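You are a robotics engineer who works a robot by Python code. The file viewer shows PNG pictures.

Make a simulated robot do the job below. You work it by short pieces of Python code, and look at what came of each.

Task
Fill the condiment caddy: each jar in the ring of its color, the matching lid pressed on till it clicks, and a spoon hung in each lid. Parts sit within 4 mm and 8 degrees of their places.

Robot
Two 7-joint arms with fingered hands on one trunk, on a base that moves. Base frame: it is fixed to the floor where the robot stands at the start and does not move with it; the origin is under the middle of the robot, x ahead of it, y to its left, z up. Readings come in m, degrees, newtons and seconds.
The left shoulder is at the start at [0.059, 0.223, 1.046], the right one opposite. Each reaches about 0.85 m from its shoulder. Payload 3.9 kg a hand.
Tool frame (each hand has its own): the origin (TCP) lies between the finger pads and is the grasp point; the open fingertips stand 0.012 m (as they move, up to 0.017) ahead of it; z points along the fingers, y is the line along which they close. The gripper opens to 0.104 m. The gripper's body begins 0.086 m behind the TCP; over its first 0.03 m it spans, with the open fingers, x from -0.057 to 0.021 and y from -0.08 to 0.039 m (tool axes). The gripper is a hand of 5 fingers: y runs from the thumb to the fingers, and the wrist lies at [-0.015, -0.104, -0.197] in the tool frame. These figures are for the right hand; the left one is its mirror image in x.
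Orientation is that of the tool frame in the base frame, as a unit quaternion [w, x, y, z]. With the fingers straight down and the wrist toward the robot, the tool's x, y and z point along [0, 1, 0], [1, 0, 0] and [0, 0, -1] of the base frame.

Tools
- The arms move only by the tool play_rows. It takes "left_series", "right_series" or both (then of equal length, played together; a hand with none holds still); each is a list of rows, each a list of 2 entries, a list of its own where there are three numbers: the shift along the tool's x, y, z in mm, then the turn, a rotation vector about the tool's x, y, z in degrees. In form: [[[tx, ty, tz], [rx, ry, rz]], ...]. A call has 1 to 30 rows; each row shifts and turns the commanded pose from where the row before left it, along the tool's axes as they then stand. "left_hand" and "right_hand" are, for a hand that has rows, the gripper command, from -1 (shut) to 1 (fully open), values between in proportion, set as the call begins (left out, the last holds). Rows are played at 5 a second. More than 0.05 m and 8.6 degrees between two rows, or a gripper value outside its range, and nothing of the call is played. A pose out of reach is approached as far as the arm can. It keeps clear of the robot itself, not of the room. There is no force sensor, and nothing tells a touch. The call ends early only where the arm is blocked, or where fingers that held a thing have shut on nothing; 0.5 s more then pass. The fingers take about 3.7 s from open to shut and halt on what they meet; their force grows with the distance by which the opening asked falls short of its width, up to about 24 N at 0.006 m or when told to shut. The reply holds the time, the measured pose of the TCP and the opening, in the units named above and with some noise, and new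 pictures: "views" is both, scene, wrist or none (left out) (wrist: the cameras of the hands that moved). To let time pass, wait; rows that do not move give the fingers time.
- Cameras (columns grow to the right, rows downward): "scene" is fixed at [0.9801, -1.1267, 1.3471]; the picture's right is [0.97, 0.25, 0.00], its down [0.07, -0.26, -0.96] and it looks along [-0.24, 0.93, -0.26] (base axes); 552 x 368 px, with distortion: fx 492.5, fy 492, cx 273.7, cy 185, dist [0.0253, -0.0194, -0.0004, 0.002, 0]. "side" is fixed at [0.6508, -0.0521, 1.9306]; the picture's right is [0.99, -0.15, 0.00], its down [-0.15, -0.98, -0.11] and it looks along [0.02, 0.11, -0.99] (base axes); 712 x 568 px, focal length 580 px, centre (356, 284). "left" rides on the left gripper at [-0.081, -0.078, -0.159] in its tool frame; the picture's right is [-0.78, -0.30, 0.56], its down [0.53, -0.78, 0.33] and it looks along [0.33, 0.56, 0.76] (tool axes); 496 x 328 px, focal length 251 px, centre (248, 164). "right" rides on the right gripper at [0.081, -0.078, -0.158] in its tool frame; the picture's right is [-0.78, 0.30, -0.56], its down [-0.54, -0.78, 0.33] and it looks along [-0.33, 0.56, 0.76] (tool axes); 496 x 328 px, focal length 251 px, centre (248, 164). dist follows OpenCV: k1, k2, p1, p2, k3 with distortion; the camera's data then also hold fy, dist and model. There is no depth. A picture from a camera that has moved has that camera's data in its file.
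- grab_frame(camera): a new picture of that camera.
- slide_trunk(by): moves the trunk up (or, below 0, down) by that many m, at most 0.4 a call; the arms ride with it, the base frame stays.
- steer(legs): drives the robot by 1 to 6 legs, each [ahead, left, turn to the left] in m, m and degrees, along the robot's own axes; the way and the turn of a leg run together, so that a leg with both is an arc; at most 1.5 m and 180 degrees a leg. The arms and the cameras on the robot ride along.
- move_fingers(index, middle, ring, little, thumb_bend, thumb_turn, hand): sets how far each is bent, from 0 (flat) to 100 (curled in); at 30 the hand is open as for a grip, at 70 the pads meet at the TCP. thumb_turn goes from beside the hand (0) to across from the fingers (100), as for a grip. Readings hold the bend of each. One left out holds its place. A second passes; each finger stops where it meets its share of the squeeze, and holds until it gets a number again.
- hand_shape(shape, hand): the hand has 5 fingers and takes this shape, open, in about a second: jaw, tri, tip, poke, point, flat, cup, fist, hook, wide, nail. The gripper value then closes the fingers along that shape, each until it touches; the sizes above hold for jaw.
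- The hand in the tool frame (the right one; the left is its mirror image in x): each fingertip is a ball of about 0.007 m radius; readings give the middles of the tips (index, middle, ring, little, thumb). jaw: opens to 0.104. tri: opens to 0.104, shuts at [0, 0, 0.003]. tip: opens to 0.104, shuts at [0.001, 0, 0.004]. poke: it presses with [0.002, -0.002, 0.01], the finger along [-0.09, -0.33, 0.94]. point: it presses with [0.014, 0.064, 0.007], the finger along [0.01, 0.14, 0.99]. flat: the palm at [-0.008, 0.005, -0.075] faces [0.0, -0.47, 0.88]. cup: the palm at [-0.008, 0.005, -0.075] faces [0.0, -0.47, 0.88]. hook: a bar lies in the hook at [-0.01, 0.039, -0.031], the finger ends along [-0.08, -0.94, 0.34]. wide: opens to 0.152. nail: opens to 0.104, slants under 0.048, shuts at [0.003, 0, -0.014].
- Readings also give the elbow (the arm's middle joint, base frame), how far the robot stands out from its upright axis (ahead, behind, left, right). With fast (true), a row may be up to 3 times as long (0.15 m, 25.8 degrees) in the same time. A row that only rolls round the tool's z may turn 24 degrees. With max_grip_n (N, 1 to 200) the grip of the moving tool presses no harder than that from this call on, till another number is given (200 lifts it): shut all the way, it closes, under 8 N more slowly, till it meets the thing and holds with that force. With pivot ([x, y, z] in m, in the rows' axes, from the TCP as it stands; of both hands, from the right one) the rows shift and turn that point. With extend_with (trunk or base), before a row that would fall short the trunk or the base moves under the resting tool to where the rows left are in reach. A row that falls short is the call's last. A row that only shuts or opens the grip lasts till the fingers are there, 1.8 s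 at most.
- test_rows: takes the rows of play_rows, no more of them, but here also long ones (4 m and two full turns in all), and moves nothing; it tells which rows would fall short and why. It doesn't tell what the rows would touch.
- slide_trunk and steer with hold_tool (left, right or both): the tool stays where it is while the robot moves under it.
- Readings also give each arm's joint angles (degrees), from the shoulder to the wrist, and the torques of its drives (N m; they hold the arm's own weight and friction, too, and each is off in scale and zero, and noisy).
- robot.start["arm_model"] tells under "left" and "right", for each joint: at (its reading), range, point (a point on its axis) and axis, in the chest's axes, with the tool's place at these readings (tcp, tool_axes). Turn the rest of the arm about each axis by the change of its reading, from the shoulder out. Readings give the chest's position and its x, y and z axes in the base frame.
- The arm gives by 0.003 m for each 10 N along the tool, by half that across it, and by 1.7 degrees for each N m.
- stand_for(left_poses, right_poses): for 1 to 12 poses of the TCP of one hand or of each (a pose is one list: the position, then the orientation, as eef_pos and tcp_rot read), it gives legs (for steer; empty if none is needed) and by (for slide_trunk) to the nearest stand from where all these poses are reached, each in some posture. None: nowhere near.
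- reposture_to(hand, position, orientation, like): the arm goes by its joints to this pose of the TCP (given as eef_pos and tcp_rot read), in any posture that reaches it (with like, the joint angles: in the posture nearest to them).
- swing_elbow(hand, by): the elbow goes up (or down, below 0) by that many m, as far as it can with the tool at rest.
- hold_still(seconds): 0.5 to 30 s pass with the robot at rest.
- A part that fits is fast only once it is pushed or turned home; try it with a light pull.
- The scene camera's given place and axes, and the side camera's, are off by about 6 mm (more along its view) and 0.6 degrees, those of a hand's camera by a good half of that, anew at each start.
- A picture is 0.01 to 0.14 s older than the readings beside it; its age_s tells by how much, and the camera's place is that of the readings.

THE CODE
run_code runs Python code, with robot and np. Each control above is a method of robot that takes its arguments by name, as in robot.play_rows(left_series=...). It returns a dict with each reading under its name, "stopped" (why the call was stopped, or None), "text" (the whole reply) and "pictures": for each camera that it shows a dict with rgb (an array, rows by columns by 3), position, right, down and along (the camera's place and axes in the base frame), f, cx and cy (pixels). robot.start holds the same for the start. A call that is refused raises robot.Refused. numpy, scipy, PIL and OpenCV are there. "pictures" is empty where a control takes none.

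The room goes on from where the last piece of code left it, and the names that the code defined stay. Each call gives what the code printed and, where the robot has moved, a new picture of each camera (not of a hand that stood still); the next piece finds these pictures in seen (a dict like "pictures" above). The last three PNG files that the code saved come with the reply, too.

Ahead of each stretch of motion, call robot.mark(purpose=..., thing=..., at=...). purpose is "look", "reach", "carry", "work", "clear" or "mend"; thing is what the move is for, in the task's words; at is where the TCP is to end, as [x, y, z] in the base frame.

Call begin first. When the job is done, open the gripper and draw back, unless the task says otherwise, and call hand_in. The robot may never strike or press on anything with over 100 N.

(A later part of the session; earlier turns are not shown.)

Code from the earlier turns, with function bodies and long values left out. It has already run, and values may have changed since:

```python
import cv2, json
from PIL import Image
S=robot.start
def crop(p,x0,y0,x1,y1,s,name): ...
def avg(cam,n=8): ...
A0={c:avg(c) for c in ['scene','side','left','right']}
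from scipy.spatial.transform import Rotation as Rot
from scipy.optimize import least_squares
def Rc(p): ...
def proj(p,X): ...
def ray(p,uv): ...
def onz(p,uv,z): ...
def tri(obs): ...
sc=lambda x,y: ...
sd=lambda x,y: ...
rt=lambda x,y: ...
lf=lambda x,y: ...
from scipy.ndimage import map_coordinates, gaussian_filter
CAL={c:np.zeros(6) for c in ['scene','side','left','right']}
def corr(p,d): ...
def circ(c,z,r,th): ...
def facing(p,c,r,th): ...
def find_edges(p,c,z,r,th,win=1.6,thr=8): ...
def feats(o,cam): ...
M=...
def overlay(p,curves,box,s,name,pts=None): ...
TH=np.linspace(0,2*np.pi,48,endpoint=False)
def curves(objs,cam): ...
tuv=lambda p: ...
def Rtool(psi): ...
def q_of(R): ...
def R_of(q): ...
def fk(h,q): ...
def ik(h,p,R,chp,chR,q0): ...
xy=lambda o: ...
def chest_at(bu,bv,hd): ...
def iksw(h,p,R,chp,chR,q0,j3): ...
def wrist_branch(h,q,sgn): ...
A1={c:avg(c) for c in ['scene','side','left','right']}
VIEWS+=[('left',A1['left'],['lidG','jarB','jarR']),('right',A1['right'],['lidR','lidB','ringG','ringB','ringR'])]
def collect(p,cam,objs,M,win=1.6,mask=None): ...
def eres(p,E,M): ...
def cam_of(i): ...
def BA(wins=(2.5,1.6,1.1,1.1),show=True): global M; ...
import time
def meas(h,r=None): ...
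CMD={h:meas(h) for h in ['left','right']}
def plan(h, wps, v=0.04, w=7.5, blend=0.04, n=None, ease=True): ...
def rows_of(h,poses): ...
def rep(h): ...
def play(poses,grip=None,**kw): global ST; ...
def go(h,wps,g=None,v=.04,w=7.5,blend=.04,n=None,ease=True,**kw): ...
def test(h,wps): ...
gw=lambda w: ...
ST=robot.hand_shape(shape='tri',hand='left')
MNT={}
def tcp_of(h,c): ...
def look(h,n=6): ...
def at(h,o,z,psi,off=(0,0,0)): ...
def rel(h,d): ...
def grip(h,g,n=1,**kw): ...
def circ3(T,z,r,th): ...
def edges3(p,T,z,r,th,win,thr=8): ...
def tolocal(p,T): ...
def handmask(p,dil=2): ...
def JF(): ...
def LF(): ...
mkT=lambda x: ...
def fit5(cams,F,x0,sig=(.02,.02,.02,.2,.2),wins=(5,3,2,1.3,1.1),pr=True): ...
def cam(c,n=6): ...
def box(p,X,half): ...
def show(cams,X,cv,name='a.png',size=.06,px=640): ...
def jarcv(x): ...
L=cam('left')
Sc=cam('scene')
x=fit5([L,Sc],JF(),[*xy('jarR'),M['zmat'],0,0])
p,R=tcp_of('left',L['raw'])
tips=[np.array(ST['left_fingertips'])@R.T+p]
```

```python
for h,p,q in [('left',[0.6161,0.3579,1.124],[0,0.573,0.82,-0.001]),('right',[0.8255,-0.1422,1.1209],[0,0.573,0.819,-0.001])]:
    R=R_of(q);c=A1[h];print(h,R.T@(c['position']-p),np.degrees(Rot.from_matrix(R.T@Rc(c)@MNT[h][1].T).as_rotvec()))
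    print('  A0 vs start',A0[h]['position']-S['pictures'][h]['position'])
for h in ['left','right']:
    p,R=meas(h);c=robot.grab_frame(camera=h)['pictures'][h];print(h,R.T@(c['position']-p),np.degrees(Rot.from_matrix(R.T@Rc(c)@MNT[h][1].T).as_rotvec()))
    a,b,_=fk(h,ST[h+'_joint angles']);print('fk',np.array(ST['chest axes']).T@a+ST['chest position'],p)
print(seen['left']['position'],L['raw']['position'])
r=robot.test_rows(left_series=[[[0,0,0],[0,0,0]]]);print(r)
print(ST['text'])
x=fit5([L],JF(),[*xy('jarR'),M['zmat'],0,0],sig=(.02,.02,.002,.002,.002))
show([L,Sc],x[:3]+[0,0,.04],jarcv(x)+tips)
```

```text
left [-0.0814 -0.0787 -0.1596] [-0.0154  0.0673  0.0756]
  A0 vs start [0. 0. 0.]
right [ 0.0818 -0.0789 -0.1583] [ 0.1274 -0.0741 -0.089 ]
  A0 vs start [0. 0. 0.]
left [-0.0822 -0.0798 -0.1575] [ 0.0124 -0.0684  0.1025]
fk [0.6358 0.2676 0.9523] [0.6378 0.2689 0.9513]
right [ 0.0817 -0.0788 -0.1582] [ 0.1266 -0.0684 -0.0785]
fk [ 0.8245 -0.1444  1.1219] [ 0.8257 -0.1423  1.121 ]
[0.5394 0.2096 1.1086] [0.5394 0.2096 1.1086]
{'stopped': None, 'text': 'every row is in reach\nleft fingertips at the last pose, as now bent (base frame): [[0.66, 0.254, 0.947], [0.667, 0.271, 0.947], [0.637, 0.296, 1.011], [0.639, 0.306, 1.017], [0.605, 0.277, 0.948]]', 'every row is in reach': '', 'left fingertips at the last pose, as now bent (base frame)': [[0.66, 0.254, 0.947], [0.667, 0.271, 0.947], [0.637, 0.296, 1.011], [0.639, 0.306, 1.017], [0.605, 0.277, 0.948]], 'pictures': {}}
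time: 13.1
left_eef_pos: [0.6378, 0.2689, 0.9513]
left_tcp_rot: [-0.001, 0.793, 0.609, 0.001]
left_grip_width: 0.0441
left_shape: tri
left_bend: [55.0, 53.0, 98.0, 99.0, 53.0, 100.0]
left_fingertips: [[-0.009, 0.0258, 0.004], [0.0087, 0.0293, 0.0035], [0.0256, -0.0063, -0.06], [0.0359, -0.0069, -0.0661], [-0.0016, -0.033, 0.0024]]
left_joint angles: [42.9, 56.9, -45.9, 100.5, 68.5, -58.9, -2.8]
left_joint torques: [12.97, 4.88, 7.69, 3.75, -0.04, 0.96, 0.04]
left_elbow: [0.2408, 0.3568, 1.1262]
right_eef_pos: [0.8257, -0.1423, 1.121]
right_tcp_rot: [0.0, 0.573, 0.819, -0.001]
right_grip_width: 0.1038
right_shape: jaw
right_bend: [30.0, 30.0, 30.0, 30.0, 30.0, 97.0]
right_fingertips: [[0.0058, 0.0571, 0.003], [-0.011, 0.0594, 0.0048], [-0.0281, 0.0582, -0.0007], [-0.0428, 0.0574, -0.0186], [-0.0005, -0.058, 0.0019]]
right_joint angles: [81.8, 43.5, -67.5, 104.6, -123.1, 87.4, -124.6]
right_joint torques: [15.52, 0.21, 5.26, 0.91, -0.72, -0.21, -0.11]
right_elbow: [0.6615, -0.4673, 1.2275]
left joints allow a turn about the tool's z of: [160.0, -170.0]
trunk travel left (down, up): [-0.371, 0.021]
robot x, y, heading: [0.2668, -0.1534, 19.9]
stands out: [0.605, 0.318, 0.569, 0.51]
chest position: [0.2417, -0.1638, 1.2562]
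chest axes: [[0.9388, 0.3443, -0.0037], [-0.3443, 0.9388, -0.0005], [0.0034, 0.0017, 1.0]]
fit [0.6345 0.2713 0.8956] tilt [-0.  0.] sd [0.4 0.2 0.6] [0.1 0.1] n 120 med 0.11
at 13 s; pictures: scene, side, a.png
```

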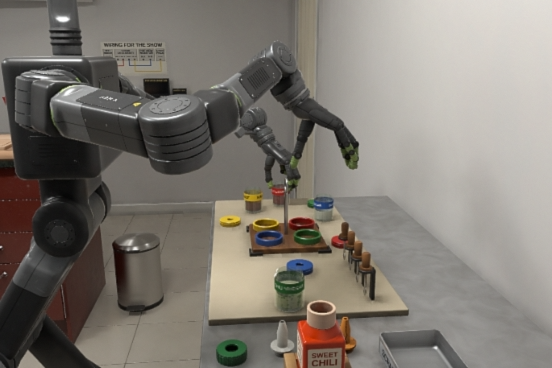

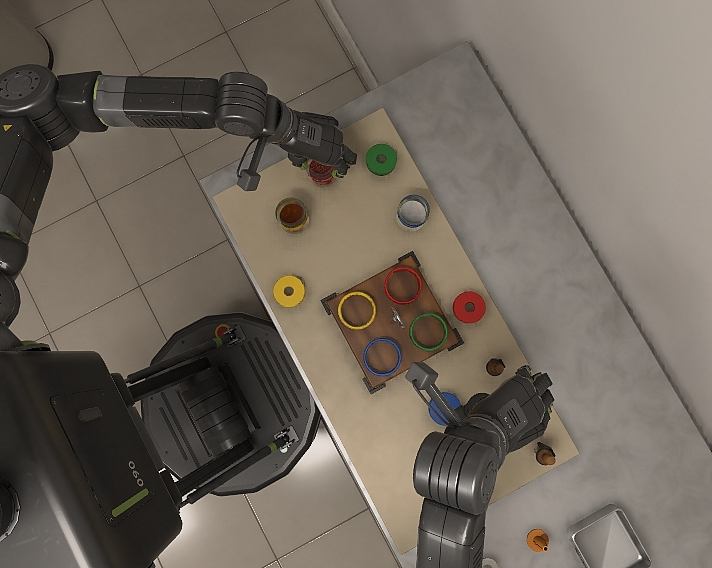

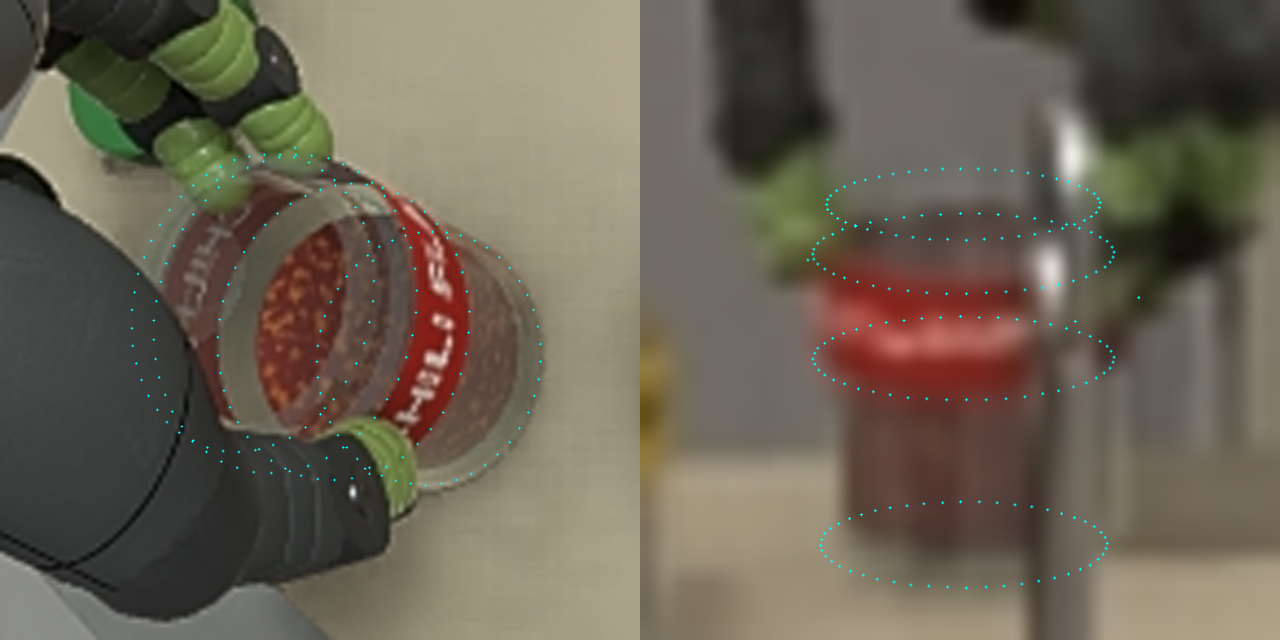

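```python
MNT['left']=(np.array([-.0815,-.0786,-.1592]),MNT['left'][1]);MNT['right']=(np.array([.0816,-.0785,-.158]),MNT['right'][1])
p,R=tcp_of('left',L['raw']);off=R.T@(x[:3]-p);print(off)
tg=at('left','ringR',.938,-45,off)
robot.mark(purpose="carry",thing="red jar",at=at('left','ringR',M['ringz0'],-45,off)[0].tolist())
go('left',[rel('left',[0,0,.06]),(tg[0]+[0,0,.02],tg[1]),tg],v=.033,blend=.035)
```

```text
[ 0.0024 -0.0027  0.0538]
left t 16.8 pos [0.7471 0.0386 0.9931] err mm [-0.7 -2.   1.3] rot err [0.19 0.12 0.19] grip 0.0427 stopped None
   q [59.2, 23.0, -57.8, 93.3, 53.2, -72.2, 12.4] tau [18.13, -1.64, 7.33, 4.41, -0.21, 0.92, 0.08] elbow [0.4196, 0.2547, 1.1072]
   tips [[-0.0082, 0.0246, 0.0041], [0.0087, 0.0293, 0.0035], [0.0252, -0.005, -0.0649], [0.0372, -0.0058, -0.0701], [-0.0003, -0.0331, 0.003]] [56.0, 53.0, 100.0, 100.0, 54.0, 100.0]
at 17 s; pictures: scene, left, side
```

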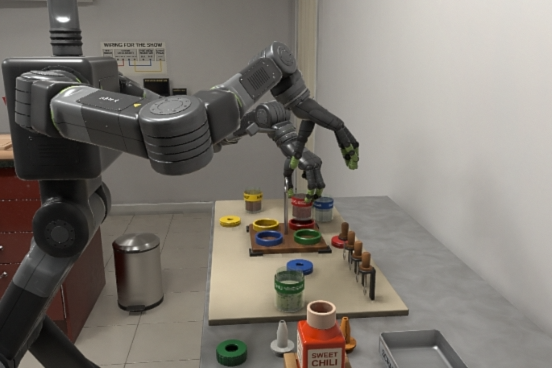

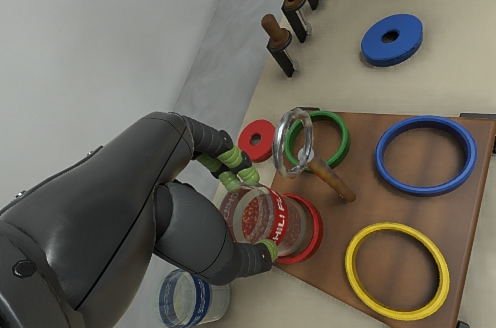

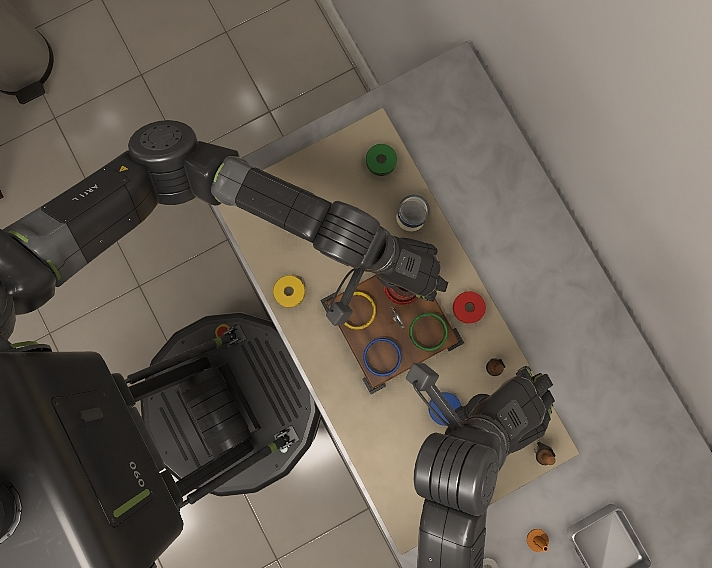

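```python
def ringcv(o): return [circ(xy(o),z,r,TH) for z,r in [(M['ringz'],M['ringR']),(M['ringz'],M['ringr']),(M['ringz0'],M['ringR'])]]
def RF(): h=M['ringz']-M['ringz0'];return [(h,M['ringR'],'far'),(0,M['ringR'],'near'),(h,M['ringr'],'near'),(0,M['ringr'],'far')]
L=cam('left');Sc=cam('scene');Rr=cam('right')
p,R=tcp_of('left',L['raw'])
x=fit5([L],JF(),[*(p+R@off),0,0],sig=(.003,.003,.001,.03,.03));print('in tool',R.T@(x[:3]-p))
xr=fit5([L],RF(),[*xy('ringR'),M['ringz0'],0,0],sig=(.003,.003,.0005,.001,.001),wins=(2.5,1.5,1.1));print(xy('ringR'))
show([L,Sc],x[:3]+[0,0,.02],jarcv(x)+ringcv('ringR'))
show([L,Sc],x[:3]+[0,0,.02],[],'b.png')
```

```text
left now [0.7478 0.0379 0.9929] err [-0.1 -2.7  1.1] [0.39 0.13 0.24]
right now [ 0.826  -0.1427  1.1213] err [ 0.5 -0.5  0.4] [ 0.02 -0.    0.11]
fit [0.7456 0.0417 0.9387] tilt [-1.6  1.5] sd [0.6 0.4 0.6] [0.4 0.4] n 115 med 0.11
in tool [ 0.0023 -0.0033  0.0542]
fit [0.7454 0.0414 0.9136] tilt [-0. -0.] sd [0.2 0.2 0.4] [0.1 0.1] n 137 med 0.26
[0.7464 0.0439]
at 17 s; pictures: a.png, b.png
```

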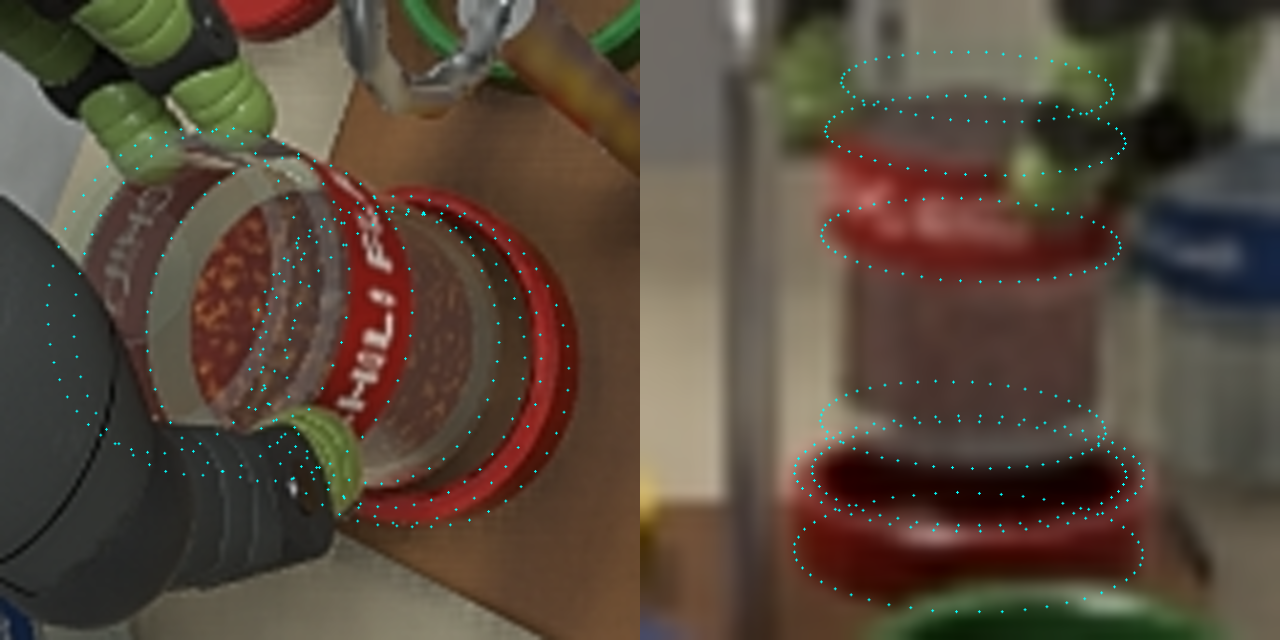

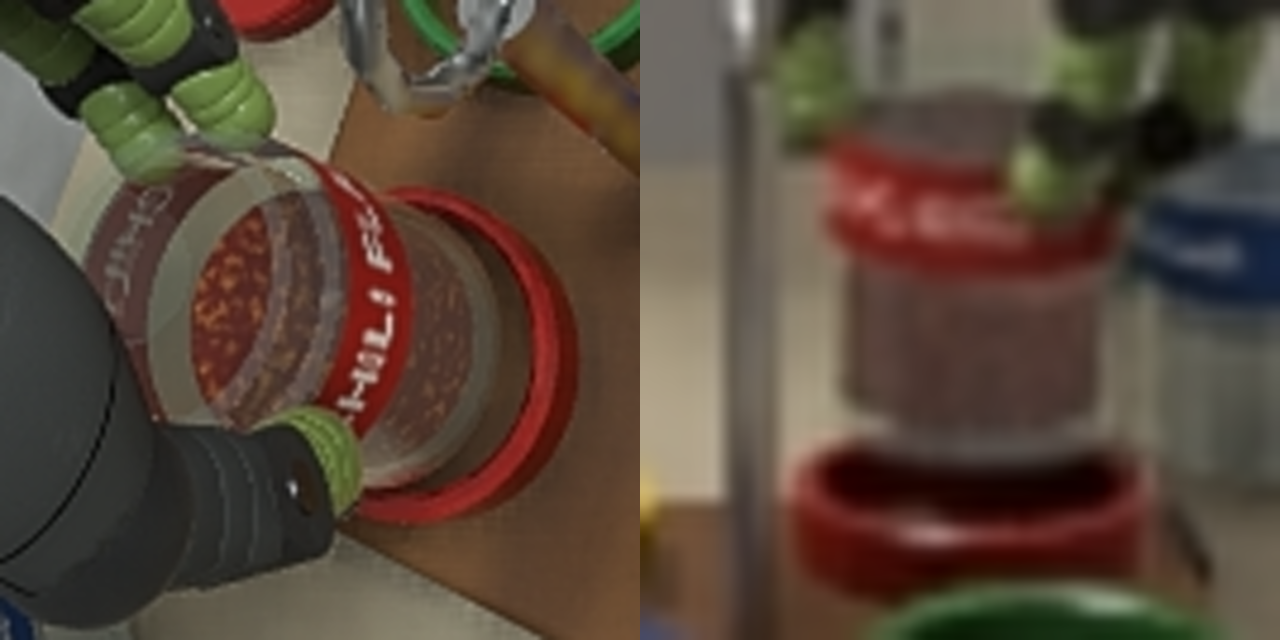

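```python
VS=np.array([.0006]*3+[.0015]*3)
VIEWS.append(('left',L['raw'],['ringY','ringB','ringG','lidB','lidR'])); BA()
i=len(VIEWS)-1;L2=cam_of(i)
overlay(L2,curves(VIEWS[i][2]+['jarB','ringR'],'left'),(150,0,496,328),4,'a.png')
x=fit5([L2],JF(),[*(p+R@off),0,0],sig=(.003,.003,.001,.03,.03));print(x[:2]-xy('ringR'))
x=fit5([L2],JF(),[*(p+R@off),0,0],sig=(.003,.003,.001,.003,.003));print(x[:2]-xy('ringR'))
```

```text
scene [-3.5  0.3  0.6] [ 0.2  -0.34  0.2 ]
side [-0.9  0.6  0.1] [ 0.16 -0.08 -0.01]
left [1.  1.8 1.3] [-0.04  0.26 -0.03]
right [ 2.3 -0.8 -0.1] [-0.14  0.2   0.14]
0 scene 0.2 [0. 0. 0. 0. 0. 0.]
1 side 0.2 [0. 0. 0. 0. 0. 0.]
2 left 0.11 [ 0.1 -0.  -0.1  0.5  0.3  0.1]
3 right 0.2 [ 0.3  0.4 -0.1 -1.2  0.4 -0. ]
4 left 0.11 [ 0.1 -0.1 -0.2  0.3  0.4 -0.6]
5 right 0.19 [-0.1 -0.5  0.1  0.9  0.1  0.3]
6 left 0.12 [0.4 0.  0.3 0.3 0.9 0.7]
7 left 0.2 [-0.4  0.3  0.  -1.1 -0.9 -0.3]
zmat 0.8969(2.2), lidz 0.9087(2.1), lidr 0.0282(0.1), holer 0.0086(0.2), ringz 0.9282(2.1), ringz0 0.9129(2.1), ringR 0.0320(0.1), ringr 0.0288(0.1), labz1 0.9515(2.1), labz0 0.9319(2.1), jarr 0.0271(0.1), lidYx 0.5458(1.2), lidYy 0.0646(1.1), ringYx 0.6600(1.2), ringYy 0.0126(1.1), jarYx 0.5719(1.2), jarYy 0.1941(1.1), lidRx 0.8579(1.5), lidRy -0.0099(1.2), ringRx 0.7459(1.3), ringRy 0.0435(1.1), jarRx 0.6375(1.2), jarRy 0.2716(1.1), lidGx 0.7447(1.4), lidGy 0.2800(1.2), ringGx 0.7767(1.4), ringGy -0.0425(1.2), jarGx 0.7976(1.5), jarGy -0.3283(1.6), lidBx 0.7864(1.4), lidBy -0.1781(1.4), ringBx 0.6907(1.2), ringBy -0.0738(1.1), jarBx 0.7825(1.4), jarBy 0.1680(1.2)
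fit [0.7455 0.0434 0.939 ] tilt [-1.6  1.4] sd [0.6 0.4 0.6] [0.4 0.4] n 114 med 0.12
[-0.0004 -0.0001]
fit [0.7471 0.0445 0.9376] tilt [-0.   0.1] sd [0.4 0.2 0.6] [0.2 0.2] n 97 med 0.25
[0.0013 0.0009]
at 17 s; pictures: a.png
```

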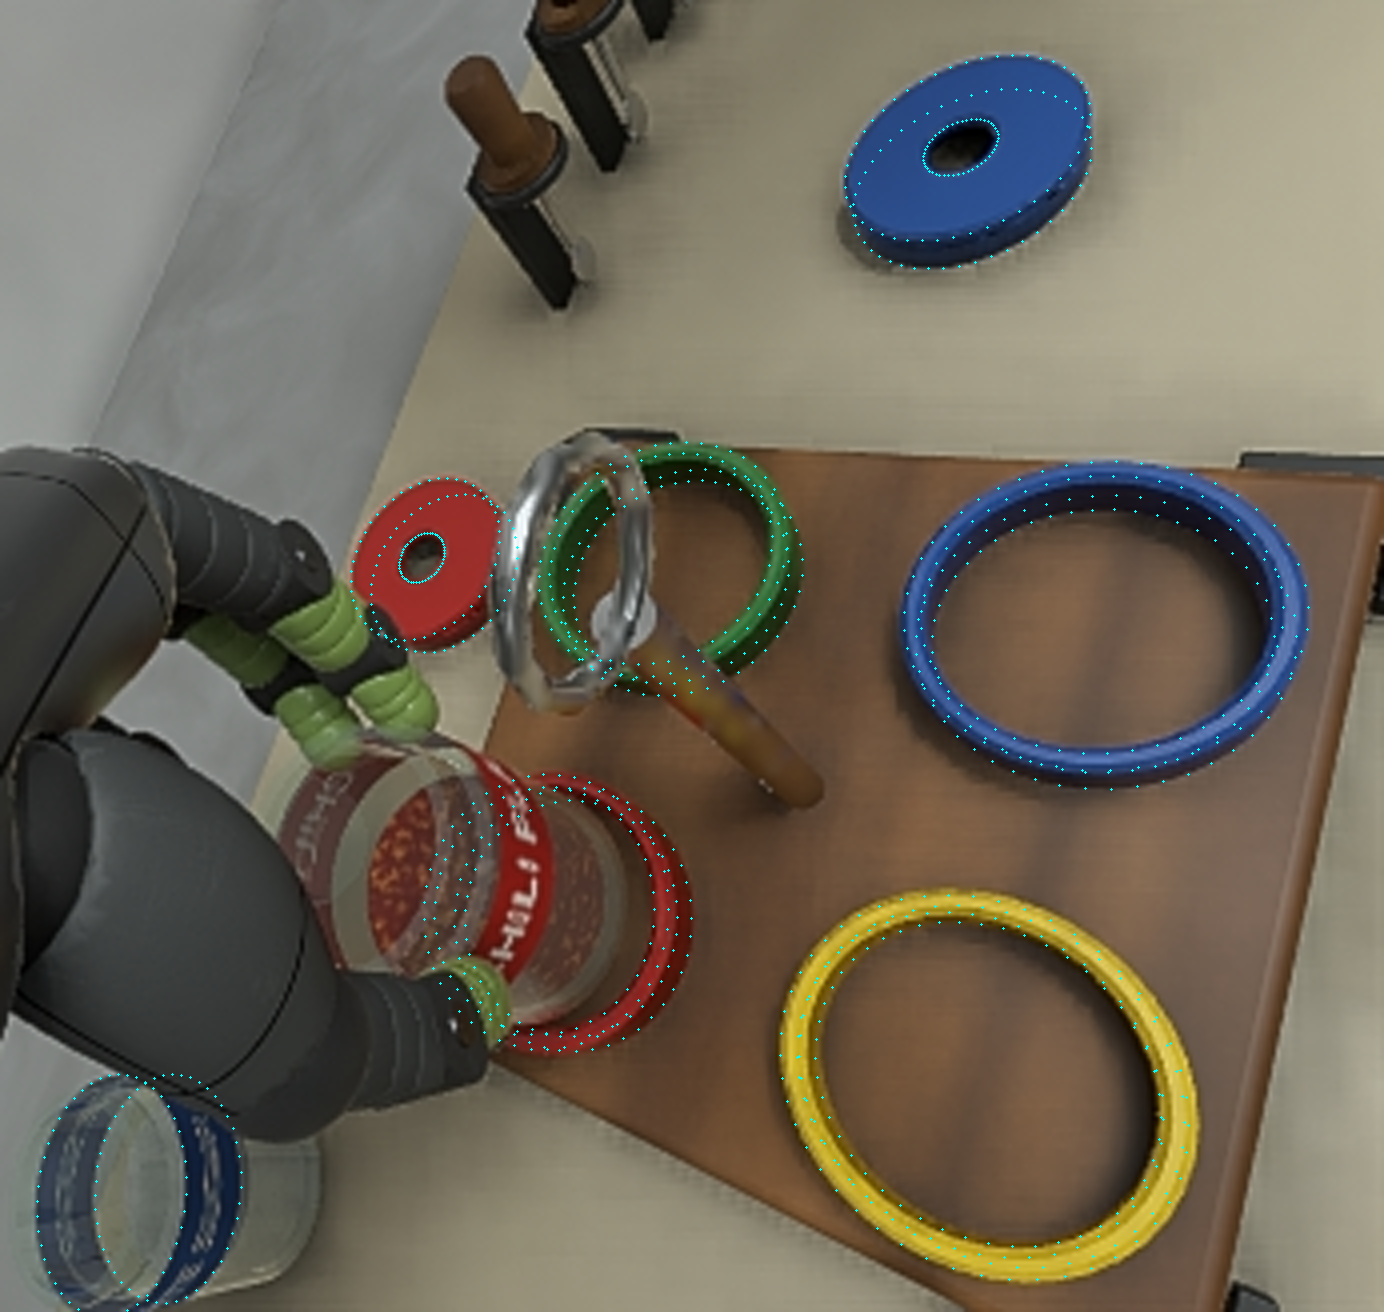

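```python
go('left',[rel('left',[0,0,-.0265])],v=.009)
time.sleep(.4)
```

```text
left t 18.1 pos [0.7457 0.0411 0.9681] err mm [-2.1  0.5  2.8] rot err [ 0.16 -0.04  0.19] grip 0.0429 stopped None
   q [56.7, 23.2, -58.6, 92.5, 51.6, -69.5, 11.6] tau [16.97, -0.74, 7.09, 4.64, -0.21, 0.74, 0.01] elbow [0.409, 0.2568, 1.0961]
   tips [[-0.0082, 0.0246, 0.0041], [0.0087, 0.0293, 0.0035], [0.0252, -0.005, -0.0649], [0.0372, -0.0058, -0.0701], [-0.0001, -0.032, 0.0024]] [56.0, 53.0, 100.0, 100.0, 54.0, 100.0]
at 18 s; pictures: scene, left, side
```

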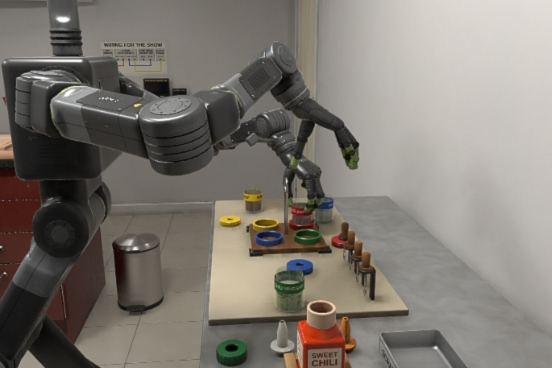

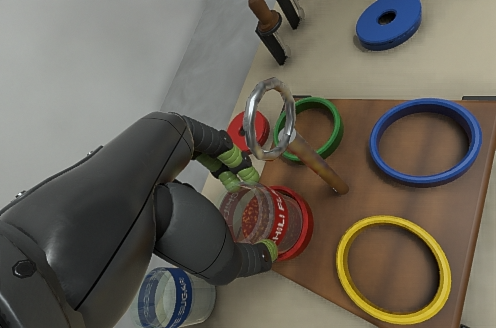

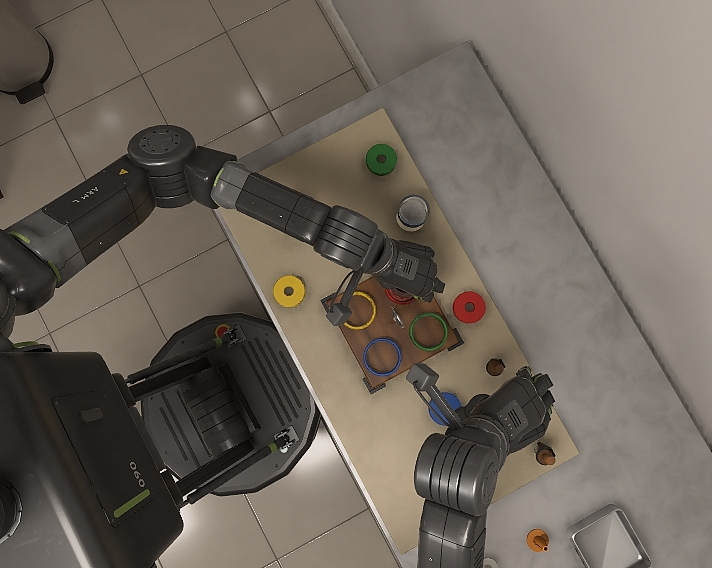

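```python
def regcam(L,objs,h,wins=(2.5,1.5,1.1)):
    d=np.zeros(6)
    for w in wins:
        E=collect(corr(L,d),h,objs,M,w)
        def f(x):
            e=eres(corr(L,x),E,M)/.35;return np.r_[np.sign(e)*np.sqrt(np.log1p(e*e))*.45,x/(VS*1.5)]
        d=least_squares(f,d,x_scale=.001).x
    print('reg',(d*1000).round(1),np.median(abs(eres(corr(L,d),E,M))).round(2));return corr(L,d)
L=cam('left');Sc=cam('scene');L=regcam(L,['ringY','ringB','ringG','lidB','lidR'],'left')
p,R=tcp_of('left',L['raw'])
x=fit5([L],JF(),[*(p+R@off),-.02,.02],sig=(.003,.003,.001,.03,.03));print('in tool',R.T@(x[:3]-p),x[:2]-xy('ringR'))
show([L,Sc],x[:3]+[0,0,.02],jarcv(x)+ringcv('ringR'))
```

```text
left now [0.7463 0.0398 0.9682] err [-1.6 -0.8  2.9] [0.3  0.15 0.26]
reg [-0.2 -0.6  0.5 -0.9 -0.6 -0.1] 0.22
fit [0.7445 0.044  0.9143] tilt [-2.1  1.4] sd [0.6 0.4 0.7] [0.5 0.4] n 100 med 0.14
in tool [ 0.0029 -0.0032  0.054 ] [-0.0014  0.0005]
at 18 s; pictures: a.png
```

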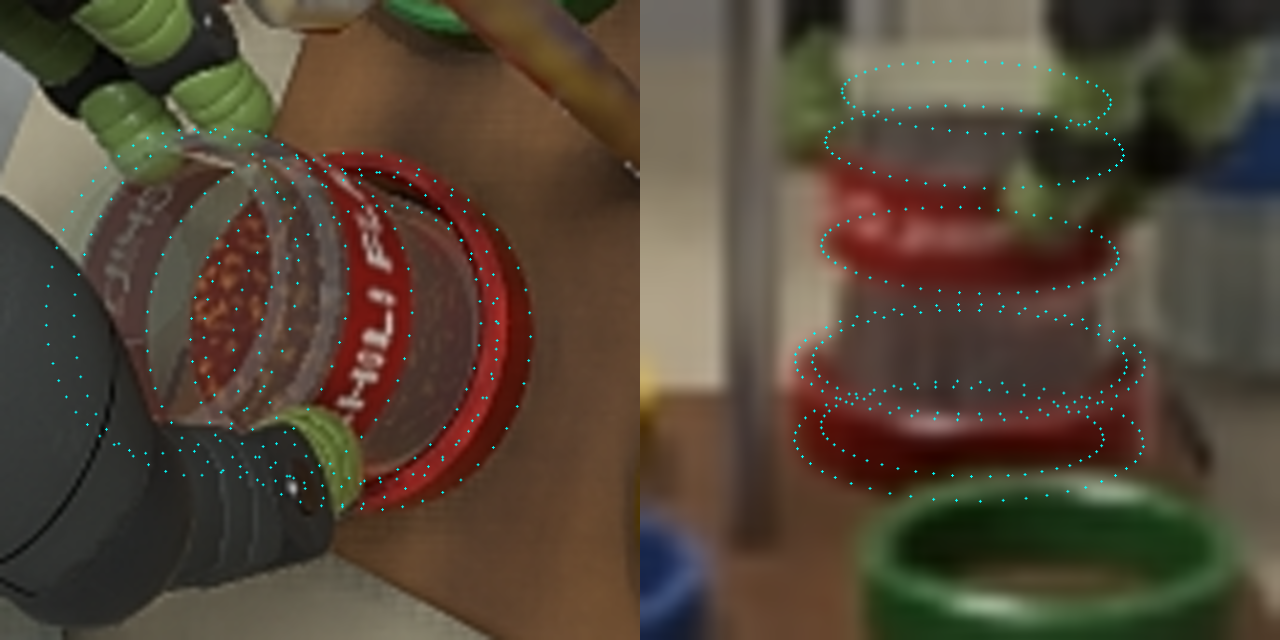

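```python
go('left',[rel('left',[.001,0,-.003])],n=1)
robot.mark(purpose="clear",thing="red jar",at=rel('left',[0,0,.05])[0].tolist())
grip('left',gw(.072))
robot.mark(purpose="reach",thing="yellow jar",at=at('left','jarY',.948,-5)[0].tolist())
go('left',[rel('left',[0,0,.055]),at('left','jarY',1.015,-5),at('left','jarY',.98,-5)],g=gw(.076),blend=.03)
```

```text
left t 18.6 pos [0.7477 0.0399 0.9674] err mm [-1.1 -0.7  5.1] rot err [ 0.16 -0.04  0.19] grip 0.0429 stopped None
   q [56.6, 23.1, -58.6, 92.1, 51.6, -69.2, 11.3] tau [16.57, -0.26, 6.12, 3.27, -0.55, 0.64, -0.06] elbow [0.4077, 0.255, 1.0946]
   tips [[-0.0082, 0.0246, 0.0041], [0.0087, 0.0293, 0.0035], [0.0252, -0.005, -0.0649], [0.0372, -0.0058, -0.0701], [-0.0011, -0.0333, 0.0031]] [56.0, 54.0, 100.0, 100.0, 54.0, 100.0]
left t 20.3 pos [0.7474 0.0398 0.9647] err mm [-1.4 -0.8  2.4] rot err [0.19 0.12 0.19] grip 0.073 stopped None
   q [56.5, 23.1, -58.7, 92.1, 51.4, -69.2, 11.4] tau [17.16, -1.18, 6.93, 4.67, -0.2, 0.87, 0.06] elbow [0.4092, 0.2573, 1.095]
   tips [[-0.009, 0.0431, 0.0036], [0.0094, 0.0427, 0.0035], [0.0251, -0.0073, -0.0562], [0.0352, -0.0081, -0.0629], [0.0001, -0.0446, 0.0022]] [42.0, 43.0, 95.0, 97.0, 42.0, 99.0]
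left t 23.0 pos [0.5706 0.1959 0.984 ] err mm [-1.3  1.8  4. ] rot err [ 0.25 -0.05 -0.21] grip 0.0755 stopped None
   q [40.0, 59.1, -48.3, 130.8, 39.3, -80.2, 54.5] tau [11.05, 3.81, 6.52, 3.38, -0.66, 0.49, 0.01] elbow [0.2248, 0.3582, 1.1299]
   tips [[-0.0076, 0.0451, 0.0037], [0.0088, 0.0451, 0.0033], [0.0251, -0.0073, -0.0562], [0.0363, -0.0087, -0.0619], [0.0001, -0.0446, 0.0022]] [41.0, 41.0, 95.0, 96.0, 41.0, 99.0]
at 23 s; pictures: scene, left, side
```

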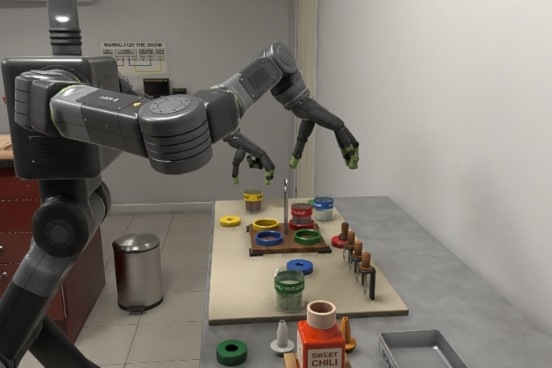

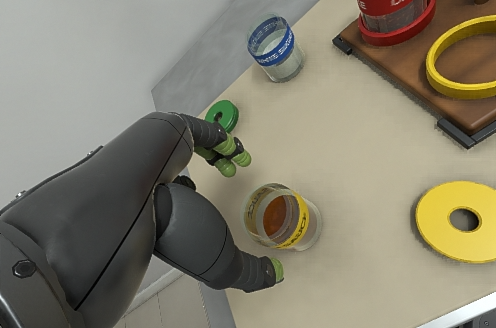

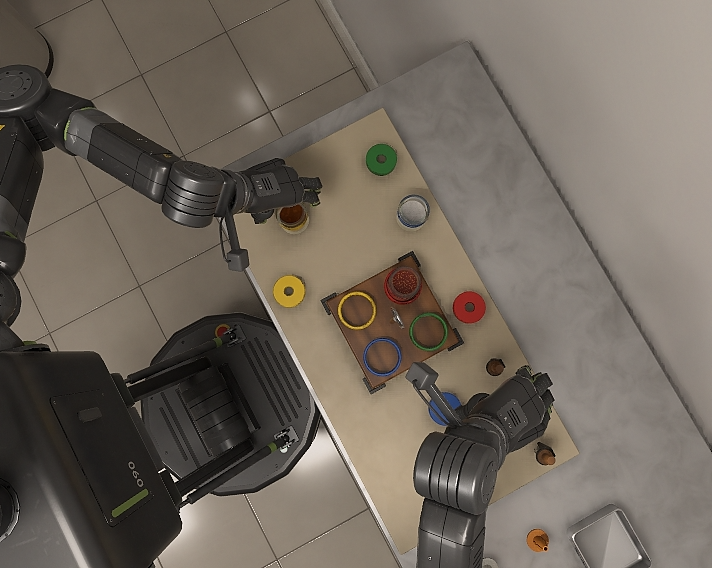

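```python
L=cam('left');Sc=cam('scene');Sd=cam('side')
x=fit5([L],JF(),[*xy('jarY'),M['zmat'],0,0],sig=(.003,.003,.0005,.002,.002),wins=(3,2,1.1));print(xy('jarY'))
p,R=tcp_of('left',L['raw']);print('in tool',R.T@(x[:3]-p))
xr=fit5([L,Sc,Sd],JF()[:3],[*xy('ringR'),M['ringz0'],0,0],sig=(.003,.003,.003,.002,.002),wins=(3,2,1.1));print(xr[:2]-xy('ringR'))
show([L,Sc,Sd],xr[:3]+[0,0,.02],jarcv(xr)+ringcv('ringR'),px=480)
```

```text
left now [0.5709 0.1948 0.983 ] err [-1.   0.7  3. ] [ 0.21 -0.05 -0.17]
fit [0.5721 0.1935 0.8967] tilt [-0.  0.] sd [0.2 0.2 0.4] [0.1 0.1] n 186 med 0.17
[0.5719 0.1941]
in tool [-0.0019  0.0007  0.0864]
fit [0.745  0.0444 0.9128] tilt [-0. -0.] sd [0.3 0.2 0.3] [0.1 0.1] n 147 med 0.21
[-0.0009  0.0009]
at 23 s; pictures: a.png
```

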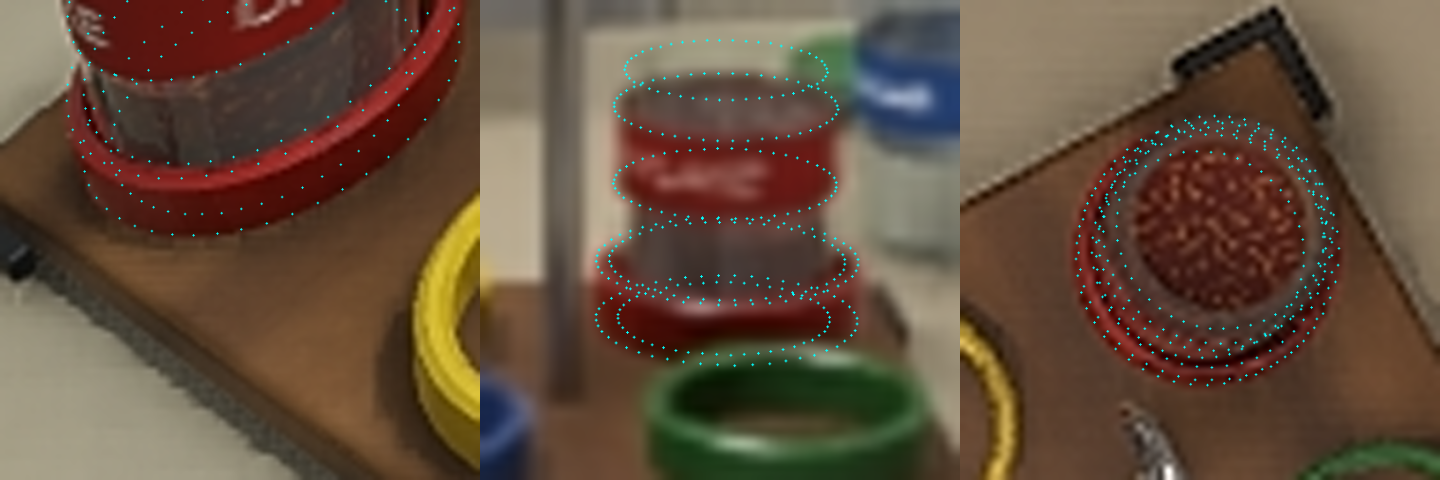

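```python
VIEWS.append(('left',L['raw'],['jarY','jarB','lidY','ringY']))
BIAS={'left':np.array([-.001,0,.0025]),'right':np.zeros(3)}
def ab(h,*a): p,R=at(h,*a);return p-BIAS[h],R
go('left',[ab('left','jarY',.949,-5,(.001,-.002,0))],g=gw(.068),v=.025)
grip('left',-1,max_grip_n=14)
p,R=meas('left');off=np.array([.002,-.003,p[2]-M['zmat']]);print(off)
tg=ab('left','ringY',.938,22,off)
test('left',[rel('left',[0,0,.05]),(tg[0]+[0,0,.02],tg[1]),tg,(tg[0]+[0,0,-.025],tg[1])])
robot.mark(purpose="carry",thing="yellow jar",at=at('left','ringY',M['ringz0'],22,off)[0].tolist())
go('left',[rel('left',[0,0,.055]),(tg[0]+[0,0,.016],tg[1]),tg],v=.03,blend=.03)
```

```text
left t 24.8 pos [0.5742 0.194  0.9486] err mm [-0.9  0.4  2.1] rot err [ 0.25 -0.05 -0.21] grip 0.0688 stopped None
   q [36.0, 58.0, -50.4, 127.9, 33.9, -75.9, 54.6] tau [10.93, 4.03, 6.81, 4.32, -0.58, 0.52, 0.09] elbow [0.2204, 0.3519, 1.114]
   tips [[-0.0081, 0.041, 0.0035], [0.0089, 0.0425, 0.0037], [0.0249, -0.0073, -0.0553], [0.0367, -0.0085, -0.0618], [0.0003, -0.0428, 0.0034]] [44.0, 44.0, 95.0, 96.0, 44.0, 99.0]
left t 26.5 pos [0.5744 0.1938 0.9487] err mm [-0.7  0.2  2.2] rot err [ 0.25 -0.05 -0.21] grip 0.0464 stopped None
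   q [36.0, 57.9, -50.4, 127.9, 33.9, -75.9, 54.7] tau [10.52, 4.69, 6.89, 4.15, -0.72, 0.65, 0.06] elbow [0.2204, 0.3519, 1.114]
   tips [[-0.0097, 0.0285, 0.0038], [0.0093, 0.0297, 0.003], [0.0252, -0.0063, -0.0592], [0.036, -0.0078, -0.066], [0.0009, -0.0314, 0.0032]] [53.0, 53.0, 98.0, 99.0, 52.0, 100.0]
[ 0.002  -0.003   0.0518]
every row is in reach
left fingertips at the last pose, as now bent (base frame): [[0.691, 0.026, 0.96], [0.68, 0.04, 0.961], [0.642, 0.027, 1.024], [0.634, 0.034, 1.03], [0.64, -0.008, 0.961]]
left t 29.8 pos [0.6621 0.0107 0.9871] err mm [-2.5 -2.4 -0.2] rot err [ 0.1  -0.05 -0.16] grip 0.0455 stopped None
   q [64.9, 15.5, -77.5, 110.5, 30.8, -113.3, 99.4] tau [15.43, -1.64, 7.01, 3.72, -0.95, 0.04, 0.09] elbow [0.4528, 0.2245, 1.1268]
   tips [[-0.0097, 0.0285, 0.0038], [0.0091, 0.0287, 0.0034], [0.0261, -0.0044, -0.0659], [0.0372, -0.0045, -0.0701], [-0.0012, -0.0312, 0.0032]] [53.0, 53.0, 100.0, 100.0, 53.0, 100.0]
at 30 s; pictures: scene, left, side
```

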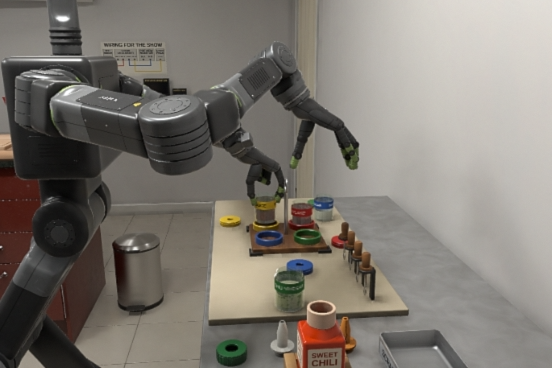

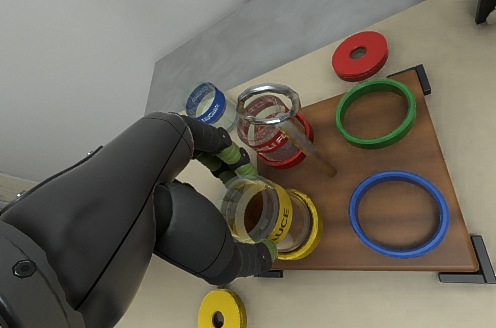

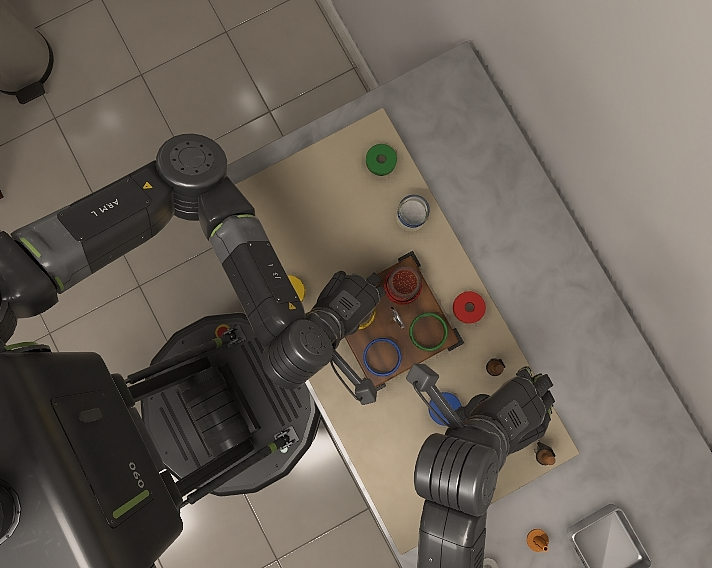

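```python
L=cam('left');Sc=cam('scene');L=regcam(L,['ringB','ringG','lidB'],'left')
p,R=tcp_of('left',L['raw'])
x=fit5([L],JF()+[(0,.0257,'near')],[*(p+R@off),0,0],sig=(.003,.003,.001,.03,.03));print('in tool',R.T@(x[:3]-p),x[:2]-xy('ringY'))
show([L,Sc],x[:3]+[0,0,.02],jarcv(x)+ringcv('ringY'))
show([L,Sc],x[:3]+[0,0,.02],[],'b.png')
```

```text
left now [0.6615 0.0097 0.9882] err [-3.1 -3.3  1. ] [ 0.11 -0.16 -0.13]
reg [-1.  -0.1 -0.4 -0.2 -1.1  0.1] 0.38
fit [0.66   0.0059 0.9385] tilt [-2.4 -0.1] sd [0.2 0.3 0.5] [0.3 0.4] n 155 med 0.2
in tool [-0.0018 -0.0038  0.0497] [-0.     -0.0066]
at 30 s; pictures: a.png, b.png
```

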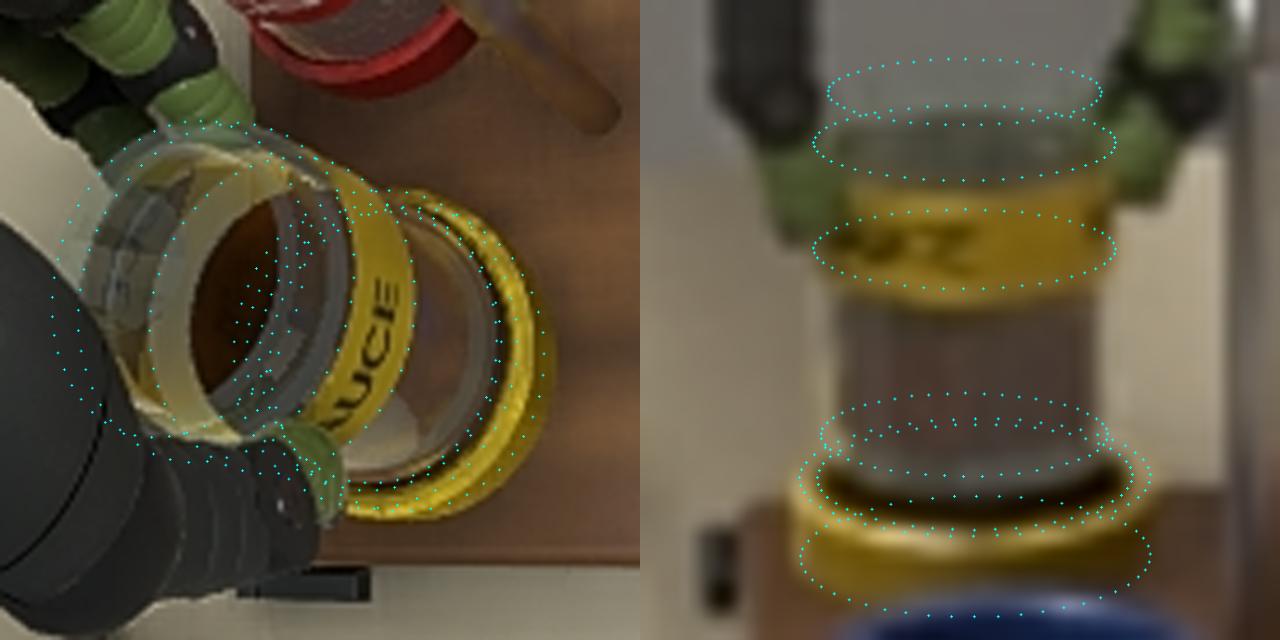

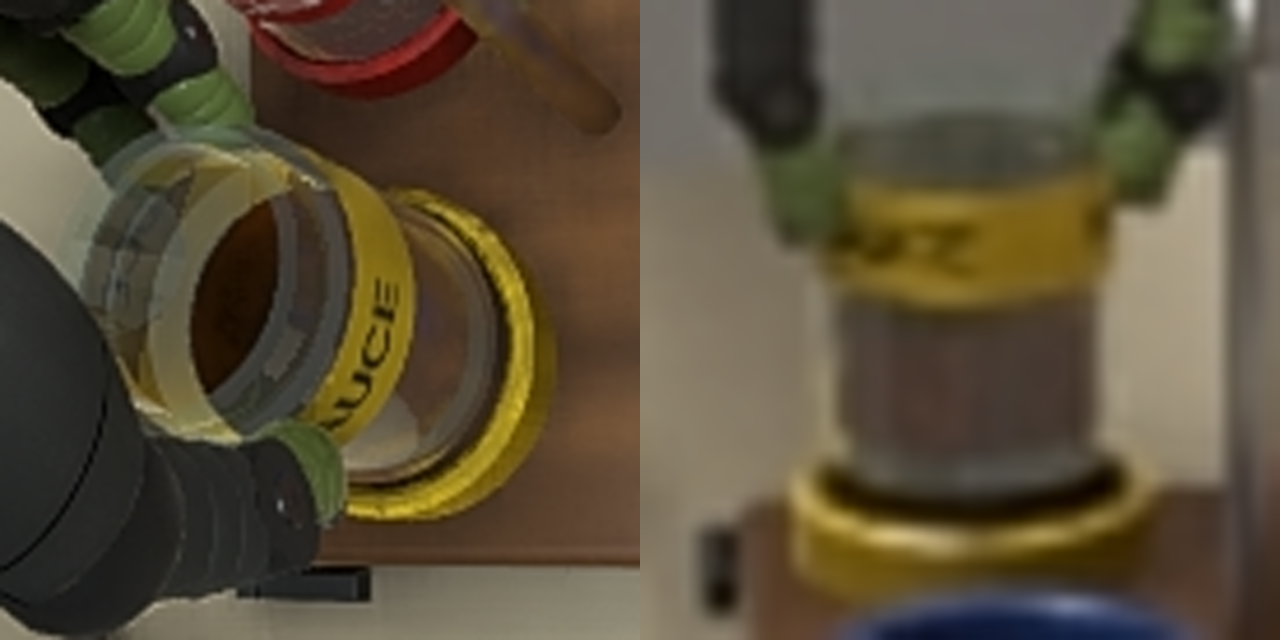

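```python
L=cam('left');Sd=cam('side');Rr=cam('right')
for k in 'GB':
    for c in (Sd,corr(A0['side'],CAL['side']),Rr,corr(A1['right'],CAL['right'])): print(k,fit5([c],RF(),[*xy('ring'+k),M['ringz0'],0,0],sig=(.003,.003,.0001,.001,.001),wins=(1.5,1.1),pr=False)[:2]-xy('ring'+k))
L=regcam(L,['ringB','ringG','lidR'],'left')
x=fit5([L,Sc],JF(),[*(p+R@off),0,0],sig=(.003,.003,.0003,.03,.03));print('in tool',R.T@(x[:3]-p),x[:2]-xy('ringY'))
x=fit5([L],JF(),[*(p+R@off),0,0],sig=(.003,.003,.0001,.03,.03));print('in tool',R.T@(x[:3]-p),x[:2]-xy('ringY'))
show([L,Sc],x[:3]+[0,0,.02],jarcv(x)+ringcv('ringY'))
overlay(L,curves(['ringB','ringG','lidR','ringR','lidY'],'left'),(180,0,496,328),4,'b.png');
```

```text
left now [0.6615 0.0097 0.9882] err [-3.1 -3.3  1. ] [ 0.11 -0.16 -0.13]
right now [ 0.8266 -0.1435  1.1206] err [ 1.1 -1.3 -0.3] [0.01 0.06 0.06]
G [ 0.0003 -0.0002]
G [ 0.0001 -0.0001]
G [0.0007 0.0001]
G [-0.0005 -0.0007]
B [ 0.0009 -0.0004]
B [ 0.0005 -0.0001]
B [0.0005 0.0002]
B [ 0.0001 -0.0008]
reg [-1.3  0.1  1.9 -1.7 -3.2  0.4] 0.19
fit [0.6602 0.0093 0.9363] tilt [-1.1 -0.7] sd [0.3 0.3 0.2] [0.3 0.5] n 169 med 0.19
in tool [ 0.0005 -0.0014  0.0519] [ 0.0002 -0.0033]
fit [0.6601 0.0091 0.9365] tilt [-1.3 -0.6] sd [0.3 0.3 0.1] [0.4 0.5] n 110 med 0.12
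in tool [ 0.0005 -0.0016  0.0518] [ 0.0001 -0.0035]
at 30 s; pictures: a.png, b.png
```

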